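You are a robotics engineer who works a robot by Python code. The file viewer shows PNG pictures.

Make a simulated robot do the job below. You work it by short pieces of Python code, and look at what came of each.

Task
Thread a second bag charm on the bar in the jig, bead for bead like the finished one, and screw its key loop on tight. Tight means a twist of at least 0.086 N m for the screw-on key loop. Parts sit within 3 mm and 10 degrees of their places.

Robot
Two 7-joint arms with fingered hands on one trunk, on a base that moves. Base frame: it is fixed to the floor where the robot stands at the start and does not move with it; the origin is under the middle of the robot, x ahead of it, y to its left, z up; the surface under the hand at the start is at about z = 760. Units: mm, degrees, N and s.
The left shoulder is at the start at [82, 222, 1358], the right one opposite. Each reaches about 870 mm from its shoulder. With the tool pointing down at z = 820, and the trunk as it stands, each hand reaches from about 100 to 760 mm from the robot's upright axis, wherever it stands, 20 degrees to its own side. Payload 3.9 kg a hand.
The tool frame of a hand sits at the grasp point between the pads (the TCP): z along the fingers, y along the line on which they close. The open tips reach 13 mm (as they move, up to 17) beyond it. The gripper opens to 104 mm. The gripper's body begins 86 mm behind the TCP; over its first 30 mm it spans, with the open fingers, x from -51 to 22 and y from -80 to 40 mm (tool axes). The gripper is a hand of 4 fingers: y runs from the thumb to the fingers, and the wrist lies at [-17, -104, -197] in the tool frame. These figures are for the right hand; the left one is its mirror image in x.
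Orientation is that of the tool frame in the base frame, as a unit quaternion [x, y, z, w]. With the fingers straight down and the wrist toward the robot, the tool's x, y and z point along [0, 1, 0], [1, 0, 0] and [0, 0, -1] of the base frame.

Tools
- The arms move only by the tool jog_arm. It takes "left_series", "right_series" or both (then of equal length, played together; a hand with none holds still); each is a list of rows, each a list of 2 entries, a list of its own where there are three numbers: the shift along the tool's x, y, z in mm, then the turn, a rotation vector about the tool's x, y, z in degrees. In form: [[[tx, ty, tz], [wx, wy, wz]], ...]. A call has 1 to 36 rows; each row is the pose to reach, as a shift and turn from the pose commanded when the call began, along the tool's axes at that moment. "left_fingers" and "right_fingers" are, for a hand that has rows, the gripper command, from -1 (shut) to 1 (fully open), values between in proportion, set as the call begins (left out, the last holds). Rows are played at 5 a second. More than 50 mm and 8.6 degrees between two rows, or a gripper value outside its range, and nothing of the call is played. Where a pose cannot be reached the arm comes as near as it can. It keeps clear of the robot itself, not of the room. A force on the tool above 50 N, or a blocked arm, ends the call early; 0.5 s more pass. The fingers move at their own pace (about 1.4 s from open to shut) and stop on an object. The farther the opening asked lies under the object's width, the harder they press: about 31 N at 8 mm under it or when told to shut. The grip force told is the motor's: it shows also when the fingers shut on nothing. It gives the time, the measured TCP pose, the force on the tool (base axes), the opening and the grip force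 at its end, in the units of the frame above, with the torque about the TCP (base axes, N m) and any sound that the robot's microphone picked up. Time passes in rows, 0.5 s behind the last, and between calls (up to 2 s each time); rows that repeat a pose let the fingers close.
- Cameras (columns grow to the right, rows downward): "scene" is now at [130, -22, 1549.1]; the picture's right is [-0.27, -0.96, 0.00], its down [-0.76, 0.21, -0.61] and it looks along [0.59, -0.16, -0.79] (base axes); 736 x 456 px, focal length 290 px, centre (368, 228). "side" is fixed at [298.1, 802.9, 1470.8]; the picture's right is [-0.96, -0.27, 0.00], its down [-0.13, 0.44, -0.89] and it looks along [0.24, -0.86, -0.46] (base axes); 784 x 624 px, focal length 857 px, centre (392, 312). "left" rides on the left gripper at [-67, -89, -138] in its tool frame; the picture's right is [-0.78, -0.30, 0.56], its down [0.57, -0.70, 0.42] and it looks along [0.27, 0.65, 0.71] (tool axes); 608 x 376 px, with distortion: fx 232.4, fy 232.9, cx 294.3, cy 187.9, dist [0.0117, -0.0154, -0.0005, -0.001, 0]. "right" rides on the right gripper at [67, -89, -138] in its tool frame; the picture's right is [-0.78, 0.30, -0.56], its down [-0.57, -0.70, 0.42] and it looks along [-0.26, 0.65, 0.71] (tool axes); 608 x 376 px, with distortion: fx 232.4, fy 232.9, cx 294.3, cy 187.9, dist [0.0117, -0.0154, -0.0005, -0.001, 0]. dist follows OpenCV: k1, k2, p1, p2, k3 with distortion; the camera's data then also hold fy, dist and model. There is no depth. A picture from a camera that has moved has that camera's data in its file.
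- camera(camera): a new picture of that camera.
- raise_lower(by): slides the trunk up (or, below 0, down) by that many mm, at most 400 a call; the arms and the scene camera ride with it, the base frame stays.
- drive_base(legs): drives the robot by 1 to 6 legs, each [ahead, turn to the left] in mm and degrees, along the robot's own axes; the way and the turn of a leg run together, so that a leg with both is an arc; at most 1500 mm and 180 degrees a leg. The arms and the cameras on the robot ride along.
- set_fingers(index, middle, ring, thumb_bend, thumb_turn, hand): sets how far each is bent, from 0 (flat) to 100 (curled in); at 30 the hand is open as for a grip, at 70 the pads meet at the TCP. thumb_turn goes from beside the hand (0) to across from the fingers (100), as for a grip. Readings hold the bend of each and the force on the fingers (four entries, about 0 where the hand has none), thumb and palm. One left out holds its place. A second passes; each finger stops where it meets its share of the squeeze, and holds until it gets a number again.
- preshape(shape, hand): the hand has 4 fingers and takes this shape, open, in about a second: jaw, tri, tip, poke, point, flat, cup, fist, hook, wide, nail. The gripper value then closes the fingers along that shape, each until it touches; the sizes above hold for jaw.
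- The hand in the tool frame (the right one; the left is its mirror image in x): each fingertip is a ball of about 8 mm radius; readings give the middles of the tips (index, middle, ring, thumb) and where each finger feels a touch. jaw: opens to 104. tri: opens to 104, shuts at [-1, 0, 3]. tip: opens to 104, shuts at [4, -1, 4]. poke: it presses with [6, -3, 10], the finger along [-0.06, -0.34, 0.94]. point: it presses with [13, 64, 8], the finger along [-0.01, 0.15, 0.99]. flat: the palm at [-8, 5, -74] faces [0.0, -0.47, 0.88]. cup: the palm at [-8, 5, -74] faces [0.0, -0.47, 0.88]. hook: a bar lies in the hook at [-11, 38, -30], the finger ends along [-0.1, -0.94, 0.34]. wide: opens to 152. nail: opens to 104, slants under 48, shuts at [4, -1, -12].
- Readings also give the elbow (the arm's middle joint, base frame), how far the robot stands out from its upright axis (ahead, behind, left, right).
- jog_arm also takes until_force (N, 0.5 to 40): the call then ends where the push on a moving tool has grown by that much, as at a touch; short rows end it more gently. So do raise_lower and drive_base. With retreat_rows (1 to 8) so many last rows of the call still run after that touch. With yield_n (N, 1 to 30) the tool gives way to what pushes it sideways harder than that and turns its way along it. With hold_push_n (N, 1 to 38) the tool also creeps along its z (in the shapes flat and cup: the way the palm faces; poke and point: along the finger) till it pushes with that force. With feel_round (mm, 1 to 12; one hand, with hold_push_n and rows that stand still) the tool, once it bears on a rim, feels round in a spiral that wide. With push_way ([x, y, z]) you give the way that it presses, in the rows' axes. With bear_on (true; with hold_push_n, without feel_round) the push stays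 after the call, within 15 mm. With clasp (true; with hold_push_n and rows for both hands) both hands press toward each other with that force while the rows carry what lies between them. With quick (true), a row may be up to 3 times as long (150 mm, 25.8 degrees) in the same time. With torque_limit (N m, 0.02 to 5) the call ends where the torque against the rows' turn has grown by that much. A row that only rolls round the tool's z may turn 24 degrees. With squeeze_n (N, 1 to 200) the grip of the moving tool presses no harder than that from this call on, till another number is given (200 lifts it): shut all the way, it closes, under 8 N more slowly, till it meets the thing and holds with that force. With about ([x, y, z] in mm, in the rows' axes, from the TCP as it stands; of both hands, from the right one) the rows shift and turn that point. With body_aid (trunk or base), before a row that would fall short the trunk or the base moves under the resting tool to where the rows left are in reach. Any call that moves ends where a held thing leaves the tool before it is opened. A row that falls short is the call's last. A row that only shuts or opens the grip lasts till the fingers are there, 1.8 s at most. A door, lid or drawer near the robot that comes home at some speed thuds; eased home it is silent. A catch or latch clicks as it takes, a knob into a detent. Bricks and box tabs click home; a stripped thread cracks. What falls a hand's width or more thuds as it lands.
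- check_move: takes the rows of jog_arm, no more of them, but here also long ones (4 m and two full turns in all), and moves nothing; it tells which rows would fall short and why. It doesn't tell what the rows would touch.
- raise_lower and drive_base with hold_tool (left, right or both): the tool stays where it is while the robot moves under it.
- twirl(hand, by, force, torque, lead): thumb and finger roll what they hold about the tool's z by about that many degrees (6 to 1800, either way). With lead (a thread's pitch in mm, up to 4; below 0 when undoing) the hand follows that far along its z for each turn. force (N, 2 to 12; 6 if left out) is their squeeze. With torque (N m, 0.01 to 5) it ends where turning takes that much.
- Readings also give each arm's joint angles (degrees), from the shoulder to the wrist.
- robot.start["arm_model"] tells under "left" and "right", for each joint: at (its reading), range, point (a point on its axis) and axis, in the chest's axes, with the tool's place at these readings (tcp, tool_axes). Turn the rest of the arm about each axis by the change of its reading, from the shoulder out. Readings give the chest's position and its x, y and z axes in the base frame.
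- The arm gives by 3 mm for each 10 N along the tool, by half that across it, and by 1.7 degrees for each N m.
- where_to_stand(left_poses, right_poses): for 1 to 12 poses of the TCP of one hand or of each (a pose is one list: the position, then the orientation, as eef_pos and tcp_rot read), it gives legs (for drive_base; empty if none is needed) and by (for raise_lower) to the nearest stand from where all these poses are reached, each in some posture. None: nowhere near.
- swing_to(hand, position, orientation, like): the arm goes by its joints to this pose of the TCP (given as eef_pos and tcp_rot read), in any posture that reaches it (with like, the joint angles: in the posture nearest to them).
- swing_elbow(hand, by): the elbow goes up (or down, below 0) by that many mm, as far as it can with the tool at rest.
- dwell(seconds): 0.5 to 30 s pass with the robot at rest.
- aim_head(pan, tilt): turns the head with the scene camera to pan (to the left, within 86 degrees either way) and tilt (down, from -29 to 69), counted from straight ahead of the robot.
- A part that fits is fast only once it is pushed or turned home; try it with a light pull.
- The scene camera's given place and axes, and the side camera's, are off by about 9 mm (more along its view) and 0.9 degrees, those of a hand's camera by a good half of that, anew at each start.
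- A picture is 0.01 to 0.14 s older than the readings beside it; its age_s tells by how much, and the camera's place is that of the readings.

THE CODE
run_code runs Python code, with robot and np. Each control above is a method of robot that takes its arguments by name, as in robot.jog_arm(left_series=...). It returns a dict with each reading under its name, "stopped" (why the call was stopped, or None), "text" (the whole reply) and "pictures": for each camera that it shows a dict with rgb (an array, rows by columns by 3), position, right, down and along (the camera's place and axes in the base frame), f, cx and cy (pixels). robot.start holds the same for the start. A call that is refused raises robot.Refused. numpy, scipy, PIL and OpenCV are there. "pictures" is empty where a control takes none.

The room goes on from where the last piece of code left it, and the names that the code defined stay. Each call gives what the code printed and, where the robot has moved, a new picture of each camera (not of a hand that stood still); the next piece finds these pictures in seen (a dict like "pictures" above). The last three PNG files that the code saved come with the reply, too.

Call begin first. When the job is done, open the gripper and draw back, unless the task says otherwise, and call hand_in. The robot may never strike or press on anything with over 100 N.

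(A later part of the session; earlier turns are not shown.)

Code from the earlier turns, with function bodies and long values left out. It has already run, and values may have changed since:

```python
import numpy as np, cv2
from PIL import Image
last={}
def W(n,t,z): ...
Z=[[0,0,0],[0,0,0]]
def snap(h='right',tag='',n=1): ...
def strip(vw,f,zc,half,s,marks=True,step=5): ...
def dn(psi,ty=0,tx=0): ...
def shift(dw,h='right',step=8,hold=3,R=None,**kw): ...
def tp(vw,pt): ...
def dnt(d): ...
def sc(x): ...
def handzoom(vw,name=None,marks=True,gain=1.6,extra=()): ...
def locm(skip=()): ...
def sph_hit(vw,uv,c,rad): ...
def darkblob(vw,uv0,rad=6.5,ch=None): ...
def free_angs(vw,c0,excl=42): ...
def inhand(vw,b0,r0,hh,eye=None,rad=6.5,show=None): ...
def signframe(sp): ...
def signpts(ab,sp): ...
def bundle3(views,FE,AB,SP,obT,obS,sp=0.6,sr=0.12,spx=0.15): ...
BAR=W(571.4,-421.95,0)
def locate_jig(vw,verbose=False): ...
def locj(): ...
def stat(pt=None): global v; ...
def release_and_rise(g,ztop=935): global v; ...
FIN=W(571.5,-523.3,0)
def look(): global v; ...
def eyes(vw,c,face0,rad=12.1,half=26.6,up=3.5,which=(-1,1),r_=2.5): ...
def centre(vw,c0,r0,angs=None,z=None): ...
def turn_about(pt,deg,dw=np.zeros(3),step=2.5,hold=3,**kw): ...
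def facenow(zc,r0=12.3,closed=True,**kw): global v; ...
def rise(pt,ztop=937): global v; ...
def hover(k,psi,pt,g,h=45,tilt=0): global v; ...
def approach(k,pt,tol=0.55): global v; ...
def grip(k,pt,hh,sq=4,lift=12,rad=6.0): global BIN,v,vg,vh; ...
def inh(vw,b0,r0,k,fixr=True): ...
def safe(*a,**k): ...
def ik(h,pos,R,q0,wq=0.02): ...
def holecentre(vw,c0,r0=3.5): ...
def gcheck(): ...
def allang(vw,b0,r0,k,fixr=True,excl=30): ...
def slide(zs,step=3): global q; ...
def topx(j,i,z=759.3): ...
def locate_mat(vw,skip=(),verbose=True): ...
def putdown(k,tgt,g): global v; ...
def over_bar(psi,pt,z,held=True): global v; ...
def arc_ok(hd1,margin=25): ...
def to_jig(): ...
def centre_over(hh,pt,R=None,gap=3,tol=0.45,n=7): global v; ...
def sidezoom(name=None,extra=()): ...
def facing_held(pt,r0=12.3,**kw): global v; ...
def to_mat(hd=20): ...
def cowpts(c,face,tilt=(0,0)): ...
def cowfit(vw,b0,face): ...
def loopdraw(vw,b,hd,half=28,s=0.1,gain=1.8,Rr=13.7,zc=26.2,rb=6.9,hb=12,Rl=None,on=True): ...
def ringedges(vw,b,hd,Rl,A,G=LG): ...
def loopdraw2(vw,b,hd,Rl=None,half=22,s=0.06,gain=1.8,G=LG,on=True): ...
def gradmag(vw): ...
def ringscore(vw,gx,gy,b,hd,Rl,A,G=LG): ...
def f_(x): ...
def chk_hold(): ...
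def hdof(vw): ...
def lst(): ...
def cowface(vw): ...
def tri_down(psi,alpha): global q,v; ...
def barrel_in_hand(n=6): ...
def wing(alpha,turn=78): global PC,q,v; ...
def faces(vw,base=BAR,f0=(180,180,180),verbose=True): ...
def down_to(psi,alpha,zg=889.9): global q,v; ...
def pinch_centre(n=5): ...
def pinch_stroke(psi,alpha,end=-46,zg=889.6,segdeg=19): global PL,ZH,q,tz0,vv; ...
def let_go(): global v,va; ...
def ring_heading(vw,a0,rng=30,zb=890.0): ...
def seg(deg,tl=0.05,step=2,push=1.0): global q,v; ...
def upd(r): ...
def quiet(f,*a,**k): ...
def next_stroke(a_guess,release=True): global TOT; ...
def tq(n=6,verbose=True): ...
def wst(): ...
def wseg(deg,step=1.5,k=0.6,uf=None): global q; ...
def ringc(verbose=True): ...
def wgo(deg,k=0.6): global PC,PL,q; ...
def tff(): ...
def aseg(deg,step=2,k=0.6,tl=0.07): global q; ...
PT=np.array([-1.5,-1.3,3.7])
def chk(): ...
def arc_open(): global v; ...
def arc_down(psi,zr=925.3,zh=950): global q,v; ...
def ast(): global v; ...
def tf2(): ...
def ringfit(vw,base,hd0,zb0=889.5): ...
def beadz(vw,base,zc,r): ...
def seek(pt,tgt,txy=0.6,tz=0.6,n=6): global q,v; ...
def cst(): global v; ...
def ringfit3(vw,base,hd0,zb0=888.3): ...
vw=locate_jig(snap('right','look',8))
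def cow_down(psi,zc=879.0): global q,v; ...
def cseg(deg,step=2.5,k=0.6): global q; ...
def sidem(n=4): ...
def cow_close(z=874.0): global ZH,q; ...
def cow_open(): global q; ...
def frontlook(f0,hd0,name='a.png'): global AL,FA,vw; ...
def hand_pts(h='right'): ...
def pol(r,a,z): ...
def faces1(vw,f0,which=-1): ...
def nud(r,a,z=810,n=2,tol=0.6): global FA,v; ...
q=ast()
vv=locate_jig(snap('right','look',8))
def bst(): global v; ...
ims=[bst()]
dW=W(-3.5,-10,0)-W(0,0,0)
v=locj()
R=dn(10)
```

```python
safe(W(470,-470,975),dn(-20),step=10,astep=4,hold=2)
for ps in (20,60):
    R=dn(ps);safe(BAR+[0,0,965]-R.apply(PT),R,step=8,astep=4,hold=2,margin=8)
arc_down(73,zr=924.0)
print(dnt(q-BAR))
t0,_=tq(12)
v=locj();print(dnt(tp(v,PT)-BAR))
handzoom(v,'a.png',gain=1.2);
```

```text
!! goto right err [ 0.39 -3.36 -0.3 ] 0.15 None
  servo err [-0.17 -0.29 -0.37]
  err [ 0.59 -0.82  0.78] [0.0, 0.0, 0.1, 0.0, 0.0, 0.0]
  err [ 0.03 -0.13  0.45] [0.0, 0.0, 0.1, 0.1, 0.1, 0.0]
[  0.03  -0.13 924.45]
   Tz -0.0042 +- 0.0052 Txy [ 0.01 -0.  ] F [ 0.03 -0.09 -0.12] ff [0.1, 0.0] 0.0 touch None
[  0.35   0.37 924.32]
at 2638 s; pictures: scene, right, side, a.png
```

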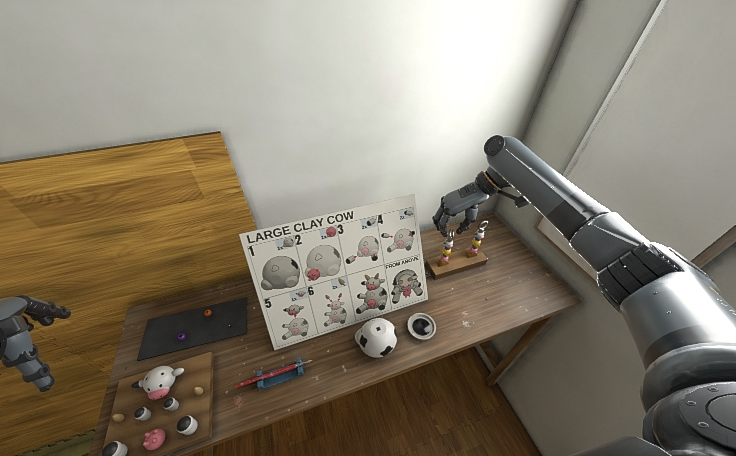

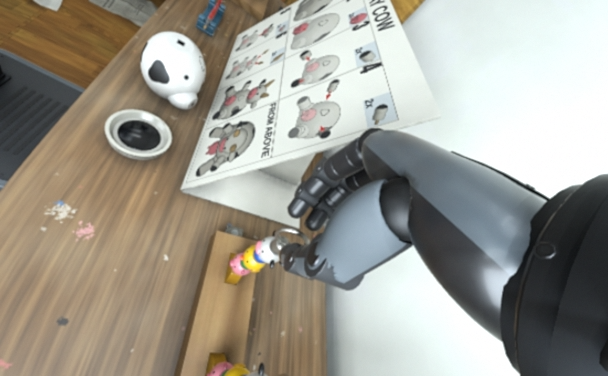

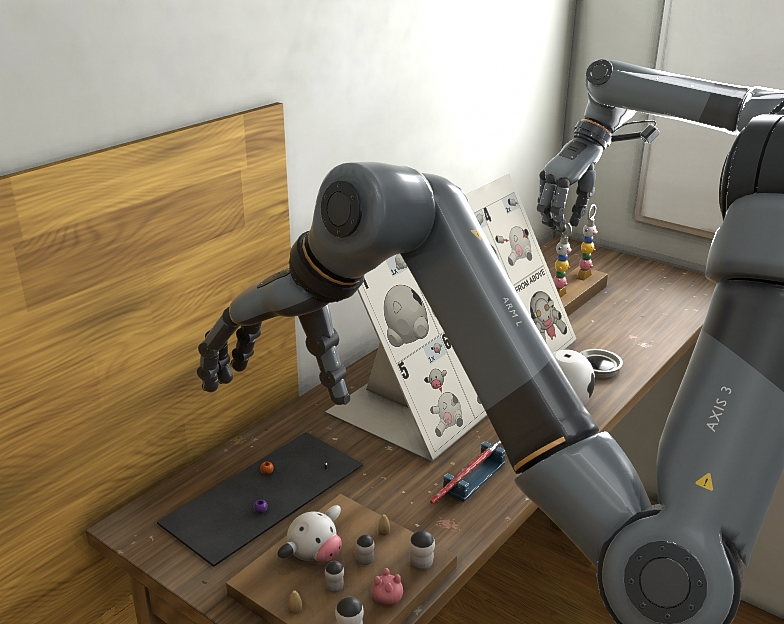

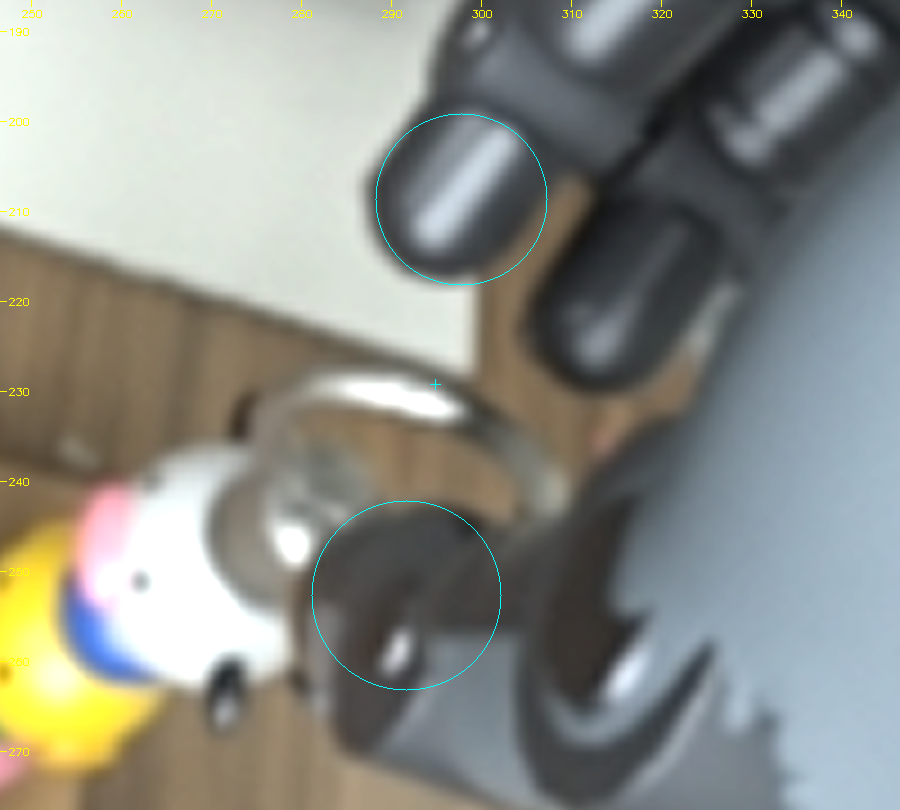

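```python
r=upd(robot.jog_arm(right_series=[Z]*10,right_fingers=-1,squeeze_n=17))
q=ast();ZH=q[2];print(last.get('right_touch'),last['right_fingertips'])
def gripok():
    t=last['right_fingertips'];print('   tips',t[0],t[1],t[3],'touch',last.get('right_touch'))
    return t[3][1]<-5 and np.abs(last['right_force']).max()<4
if gripok():
    r=aseg(-20,step=4,tl=0.19)
    if gripok() and not r['stopped']:
        tq(2)
        r=aseg(-7,step=2.5,tl=0.12)
        gripok();tq(4)
handzoom(v,'a.png',gain=1.2);
```

```text
psi 72.8 off [  0.5   0.4 923.6] F [0.23, 0.02, -0.08] ff 6.0 9.1 14.9 Tff 0.0415 Tz 0.03  
[[6.9, 0.1, 3.3], [-10.1, -1.4, 3.7], None, [-0.6, -3.8, 1.6]] [[6.0, 4.6, 3.3], [-10.6, 4.1, 3.4], [-30.3, -4.8, -63.9], [0.9, -10.1, 2.0]]
   tips [6.0, 4.6, 3.3] [-10.6, 4.1, 3.4] [0.9, -10.1, 2.0] touch [[6.9, 0.1, 3.3], [-10.1, -1.4, 3.7], None, [-0.6, -3.8, 1.6]]
psi 53.1 off [  0.2  -0.8 923.5] F [0.58, 0.0, 0.25] ff 4.6 11.3 14.7 Tff 0.1019 Tz 0.1  
   tips [7.1, 3.7, 2.5] [-10.5, 5.0, 5.1] [0.9, -10.1, 2.0] touch [[7.5, -1.2, 3.7], [-10.8, 0.0, 3.9], None, [0.9, -5.6, 1.3]]
   Tz 0.1132 +- 0.0127 Txy [ 0.01 -0.06] F [0.96 0.3  1.44] ff [3.7, 12.1] 15.1 touch [[7.3, -1.2, 3.2], [-10.9, 0.7, 4.0], None, [0.9, -5.4, 1.2]]
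psi 46.4 off [  0.3  -0.4 923.4] F [0.81, 0.1, 0.26] ff 2.5 14.2 16.2 Tff 0.1776 Tz 0.22  
   tips [6.4, 5.3, 2.9] [-11.3, 7.2, 3.6] [0.9, -10.1, 2.0] touch [[6.7, -0.9, 3.2], [-11.1, 0.6, 4.8], None, [2.2, -5.0, 0.3]]
   Tz 0.178 +- 0.009 Txy [ 0.   -0.08] F [ 1.02 -0.16  0.38] ff [1.9, 14.7] 14.2 touch [[6.6, -0.2, 1.0], [-8.2, 2.5, 10.4], None, [1.5, -3.3, 0.6]]
at 2649 s; pictures: scene, right, side, a.png
```

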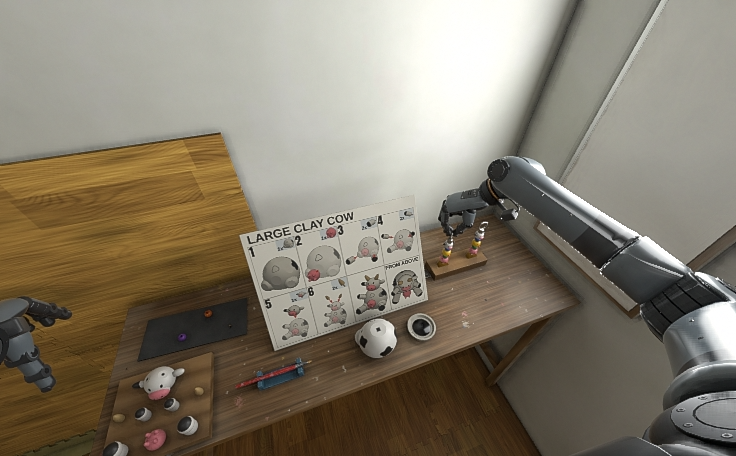

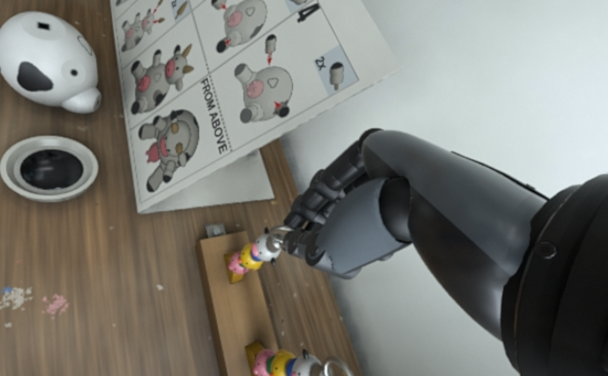

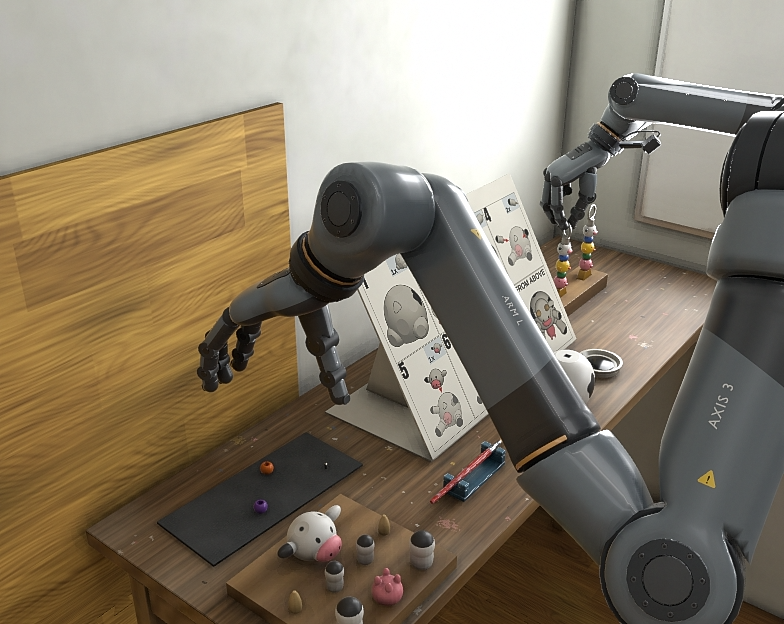

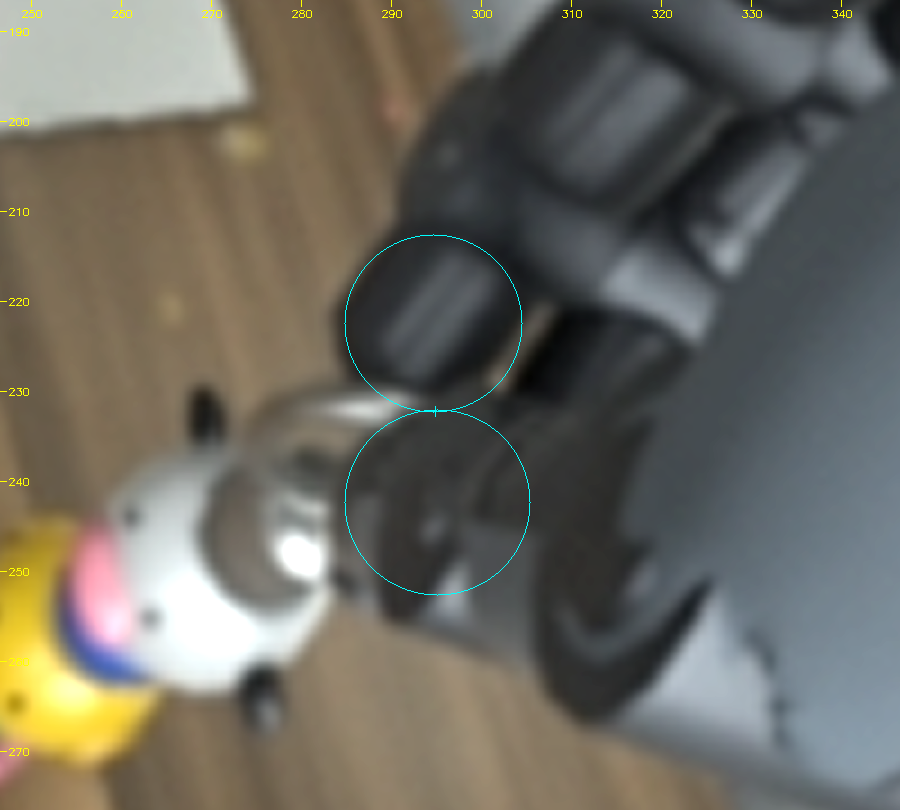

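```python
print(repr(last['text'][:200]),repr(last['text'][-150:]))
r=upd(robot.jog_arm(right_series=[Z]*8,right_fingers=-0.6,squeeze_n=17));print(r['stopped'],repr(r['text'][:200]),repr(r['text'][-120:]))
print([k for k in r if 'sound' in k or 'hear' in k])
im=bst();print(last['right_fingertips'])
Image.fromarray(im).save('a.png');sidezoom('b.png');
```

```text
'clock: 2648.8\nleft_eef_pos: [577.6, 161.3, 1033.3]\nleft_tcp_rot: [0.76, 0.65, -0.001, -0.001]\nleft_force: [0.6, -0.8, 0.8]\nleft_mean force: [0.14, -0.11, 0.34]\nleft_wrist_torque: [0.0, 0.01, -0.03]\nle' 'st position: [-0.2, 0.5, 1272.1]\nchest axes: [[0.8896, -0.4567, -0.0003], [0.4567, 0.8896, 0.0], [0.0002, -0.0001, 1.0]]\nhead pan, tilt: [-14.9, 44.9]'
None 'clock: 2651.3\nleft_eef_pos: [577.4, 161.4, 1033.4]\nleft_tcp_rot: [0.76, 0.65, -0.001, -0.001]\nleft_force: [-0.4, 0.5, -0.3]\nleft_mean force: [0.18, 0.03, 0.21]\nleft_wrist_torque: [0.0, -0.03, -0.01]\nl' '1]\nchest axes: [[0.8896, -0.4567, -0.0001], [0.4567, 0.8896, 0.0], [0.0001, -0.0001, 1.0]]\nhead pan, tilt: [-14.9, 44.9]'
[]
hand [  0.1  -0.6 923.3] F [0.26, -0.12, 0.2] ff [0.0, 0.0, 0.0, 0.0, 0.1, 0.1] None 
[[8.7, 17.9, 3.7], [-10.3, 17.5, 4.1], [-30.4, -7.0, -53.8], [0.7, -18.7, 3.3]]
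at 2651 s; pictures: scene, right, side, a.png, b.png
```

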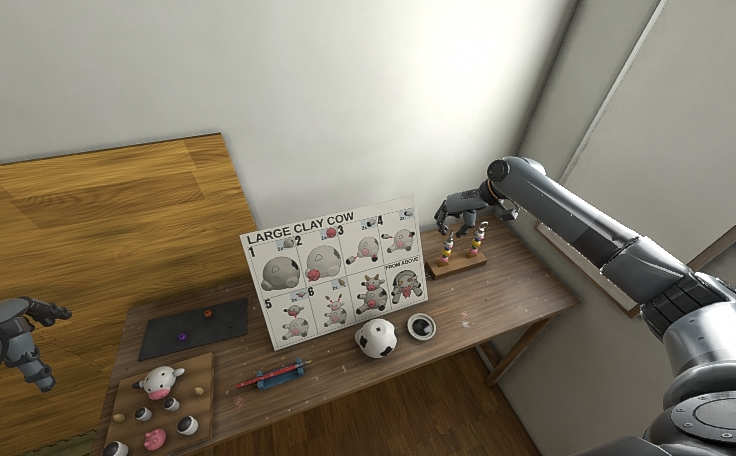

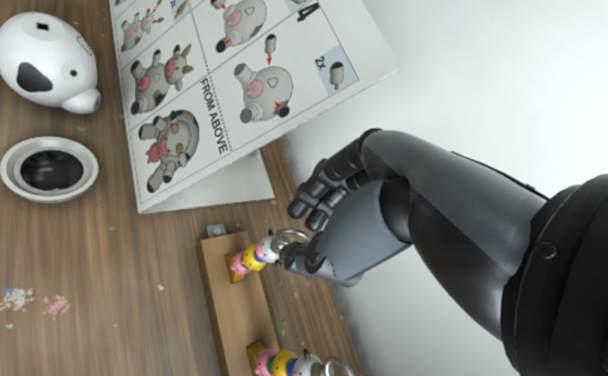

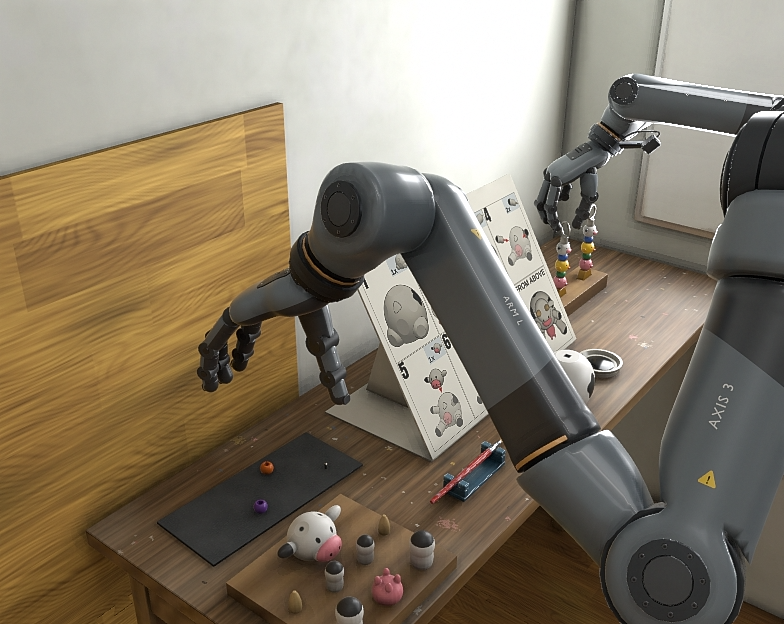

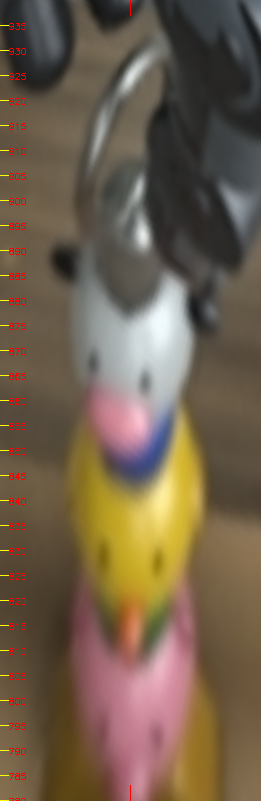

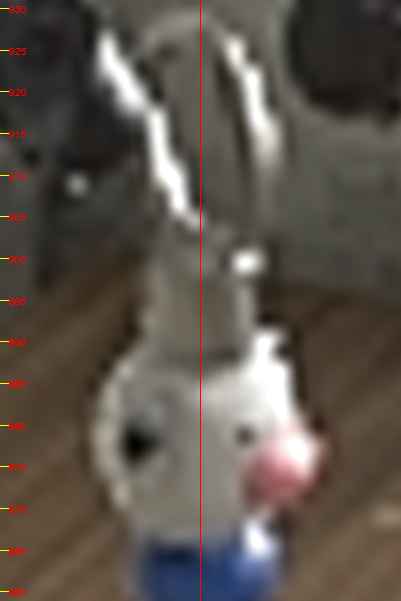

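```python
rise(PT,962)
R=dn(10);safe(BAR+[0,0,970]-R.apply(PT),R,step=8,astep=4,hold=2,margin=8)
frontlook((182,182,175),148)
print('FIN',[beadz(vw,FIN,zc,12.2) for zc in (812.2,846,879.5)])
```

```text
risen [ -0.42   0.37 962.04]
pig az 176 side off 0.52 [(183.6, 4.7), (184.1, 4.9)]
chick az 176 side off 0.8 [(184.8, 3.8), (182.1, 4.0)]
cow az 176 side off 0.28 [(174.1, 3.4), (173.7, 3.5)]
faces [183.8 183.4 173.9] ring [  0.23 888.2  146.19] [(0.43, 813.9), (0.84, 845.75), (0.24, 878.98)] elbow [-169.8, -451.6, 1131.3]
FIN [(0.86, 810.85), (0.2, 846.93), (0.27, 878.96)]
at 2659 s; pictures: scene, right, side, a.png
```

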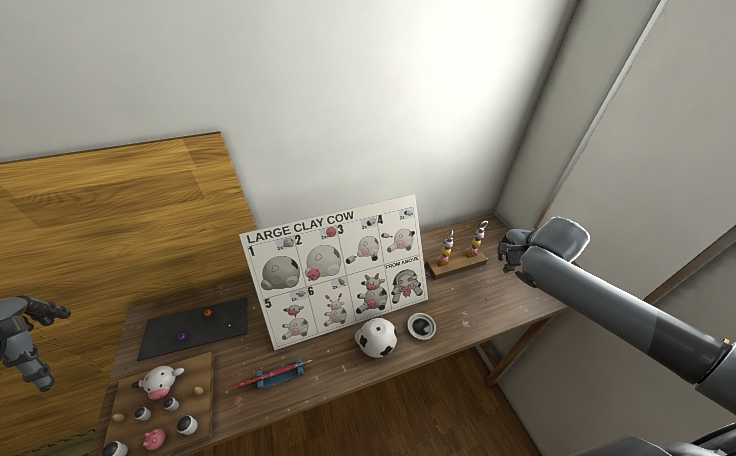

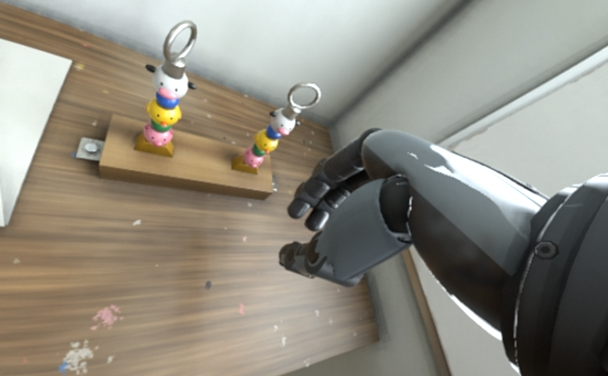

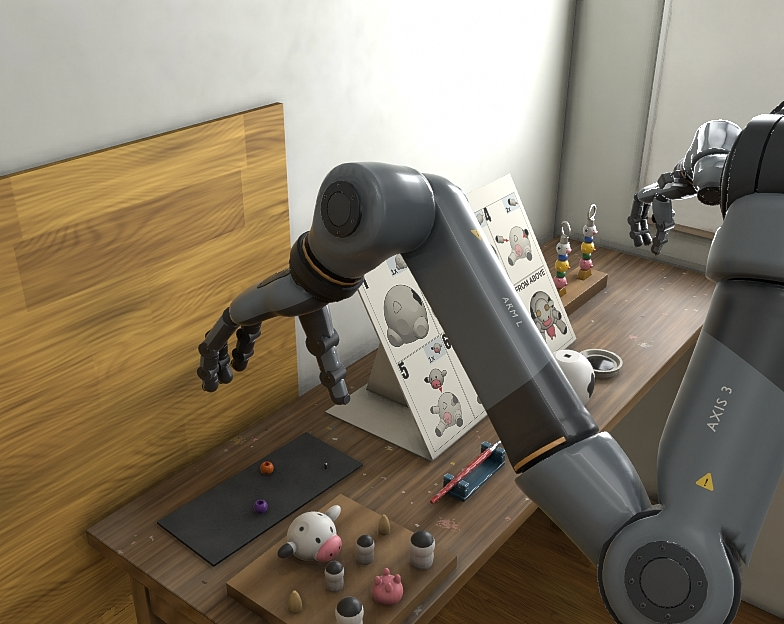

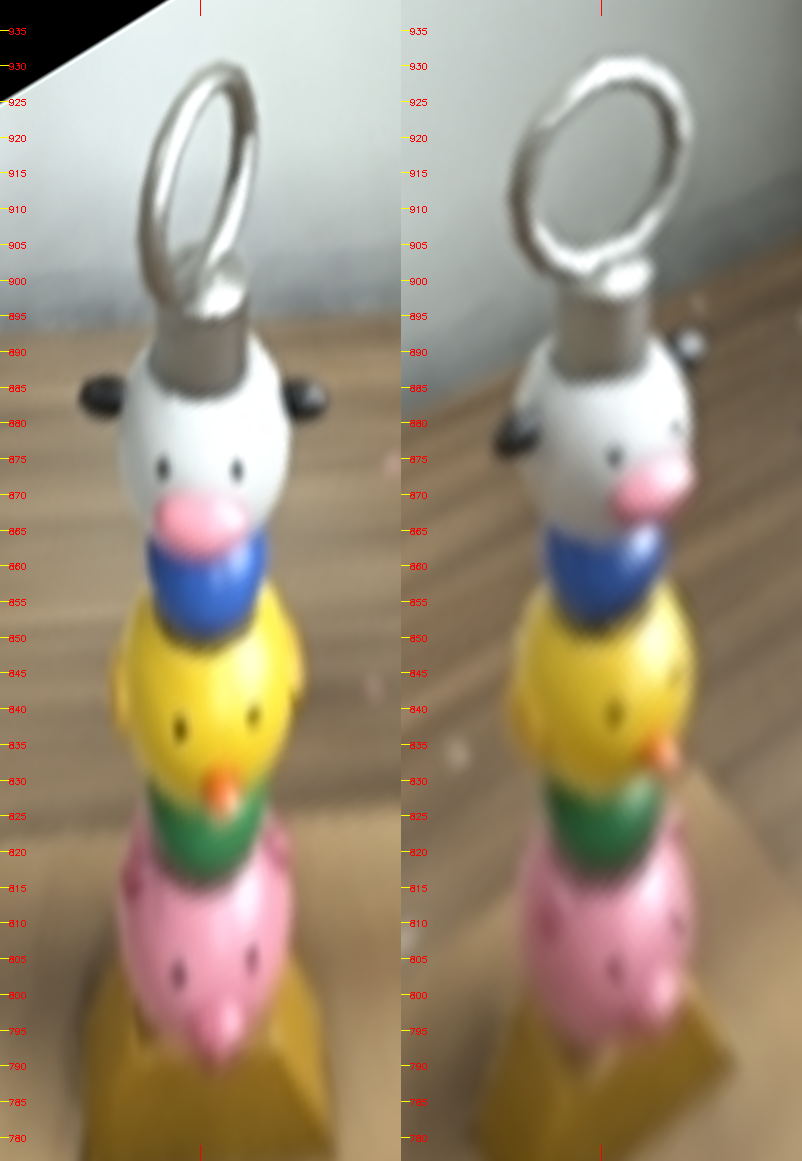

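```python
upd(robot.dwell(seconds=15))
vw2=locate_jig(snap('right','look',8));print(np.round(faces(vw2,BAR,(183,183,174),verbose=False),1),np.round(ringfit(vw2,BAR,146,888.5),2))
s=sidem(6)
im=Image.fromarray(s['rgb']).crop((150,420,380,570)).resize((1380,900),Image.BICUBIC);im.save('a.png')
l=robot.camera(camera='left')['pictures']['left']['rgb'];Image.fromarray(l).resize((1216,752),Image.BICUBIC).save('b.png')
```

```text
[183.9 180.4 174.4] [  0.25 888.28 146.29]
at 2674 s; pictures: scene, side, a.png, b.png
```

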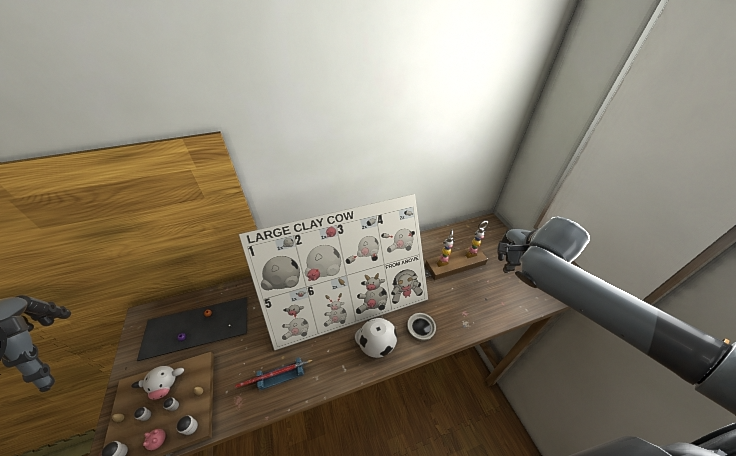

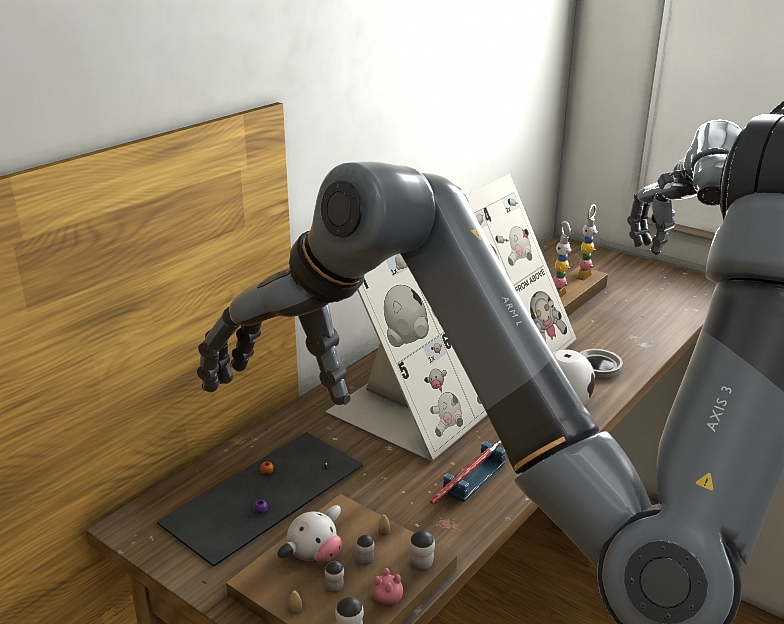

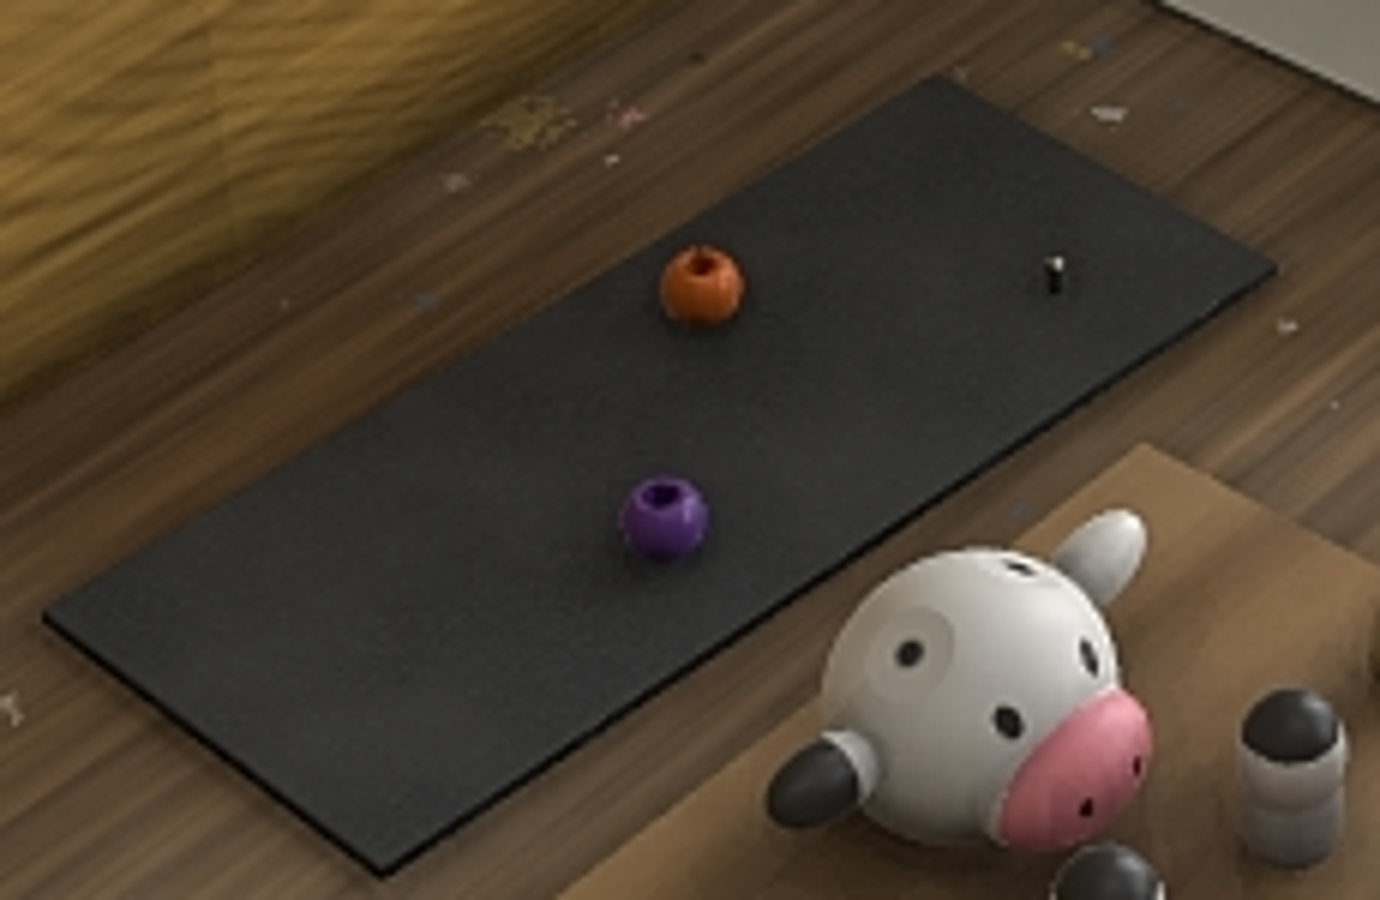

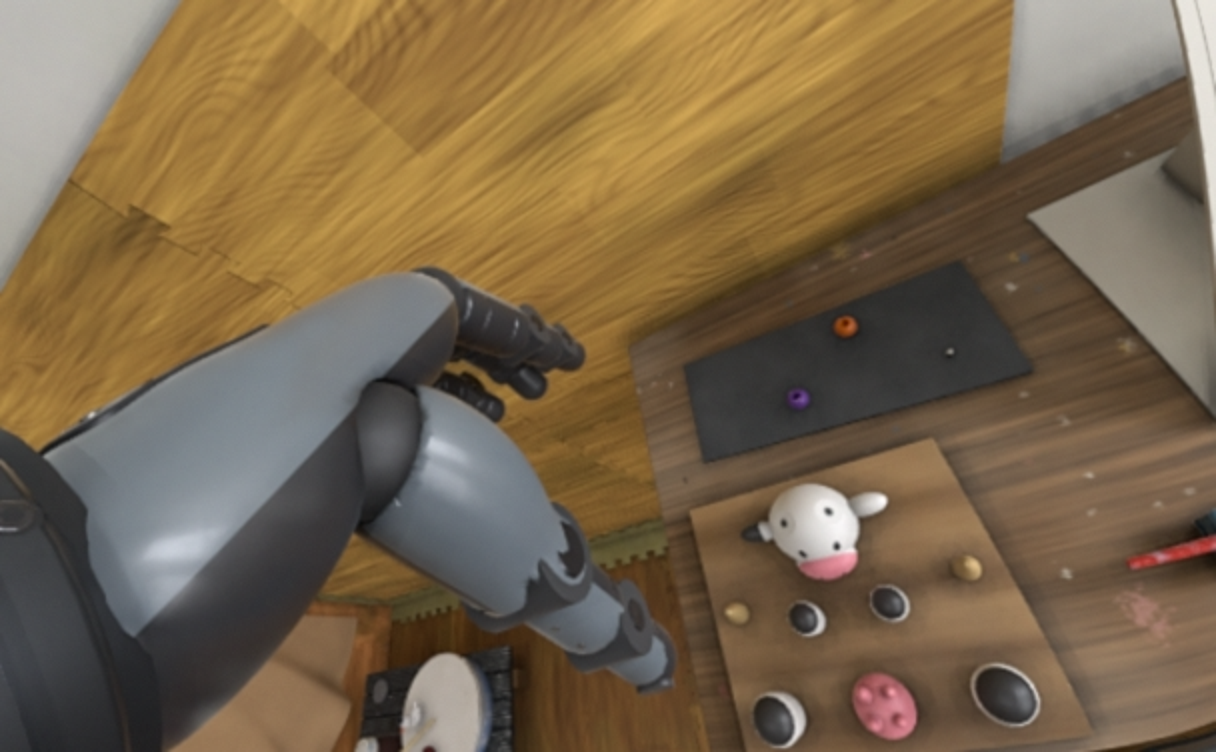

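```python
safe(W(420,-500,985),dn(-25),step=10,astep=4,hold=2)
r=upd(robot.jog_arm(right_series=[Z]*8,right_fingers=1,squeeze_n=200))
print(r['stopped'],last['right_opening'],last['left_opening'],last['right_finger forces'],last['right_force'],last['right_eef_pos'])
s=sidem(6)
Image.fromarray(s['rgb']).crop((520,190,630,320)).resize((770,910),Image.BICUBIC).save('a.png')
```

```text
None 93.8 103.3 [0.0, 0.0, 0.0, 0.1, 0.0, 0.0] [-0.3, 0.8, -0.5] [202.1, -620.2, 984.8]
at 2684 s; pictures: scene, right, side, a.png
```

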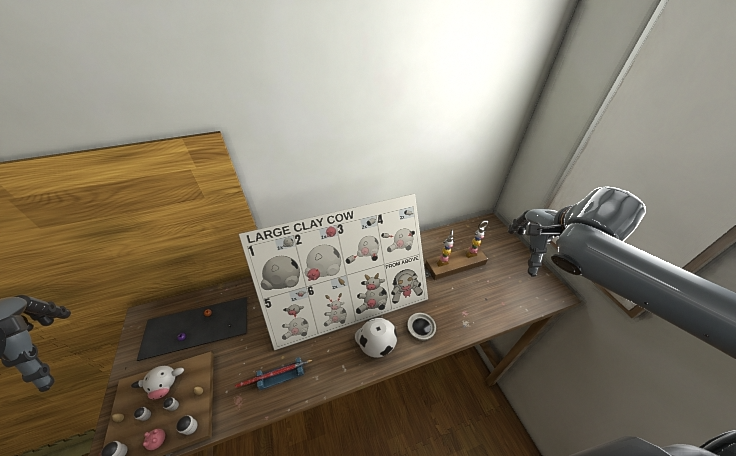

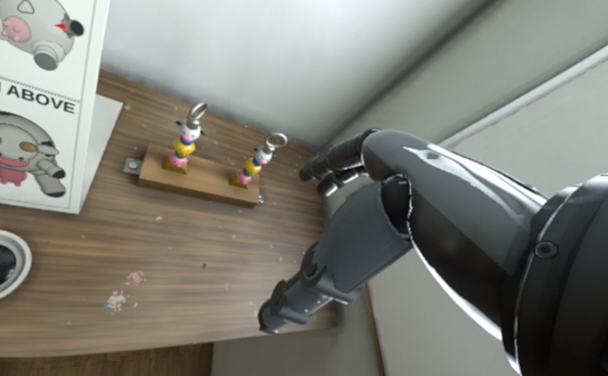

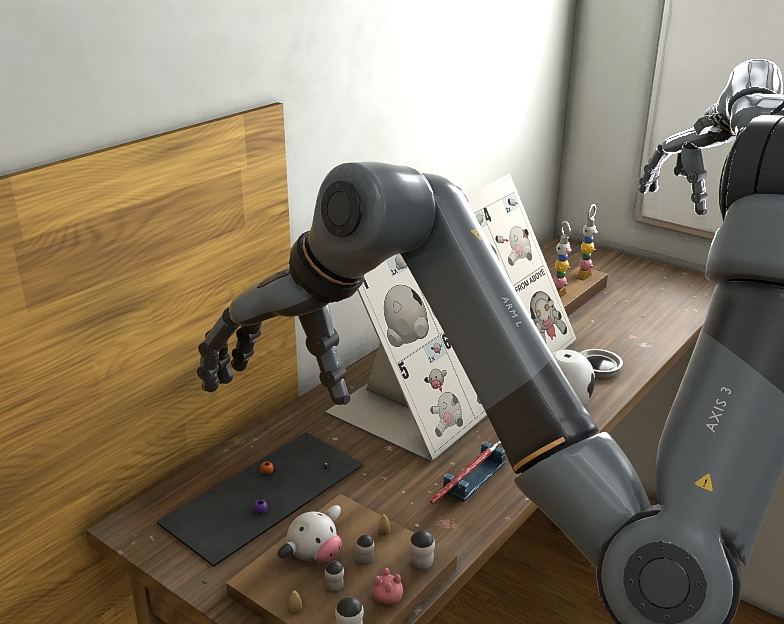

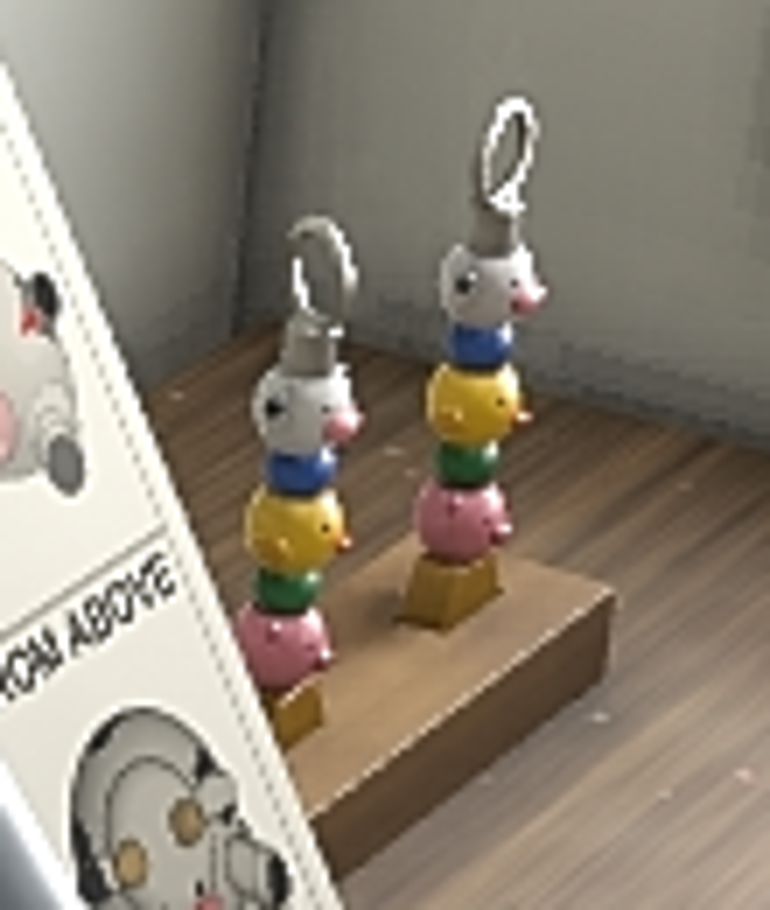

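Request:
hand_in()

```text
Handed in.
```

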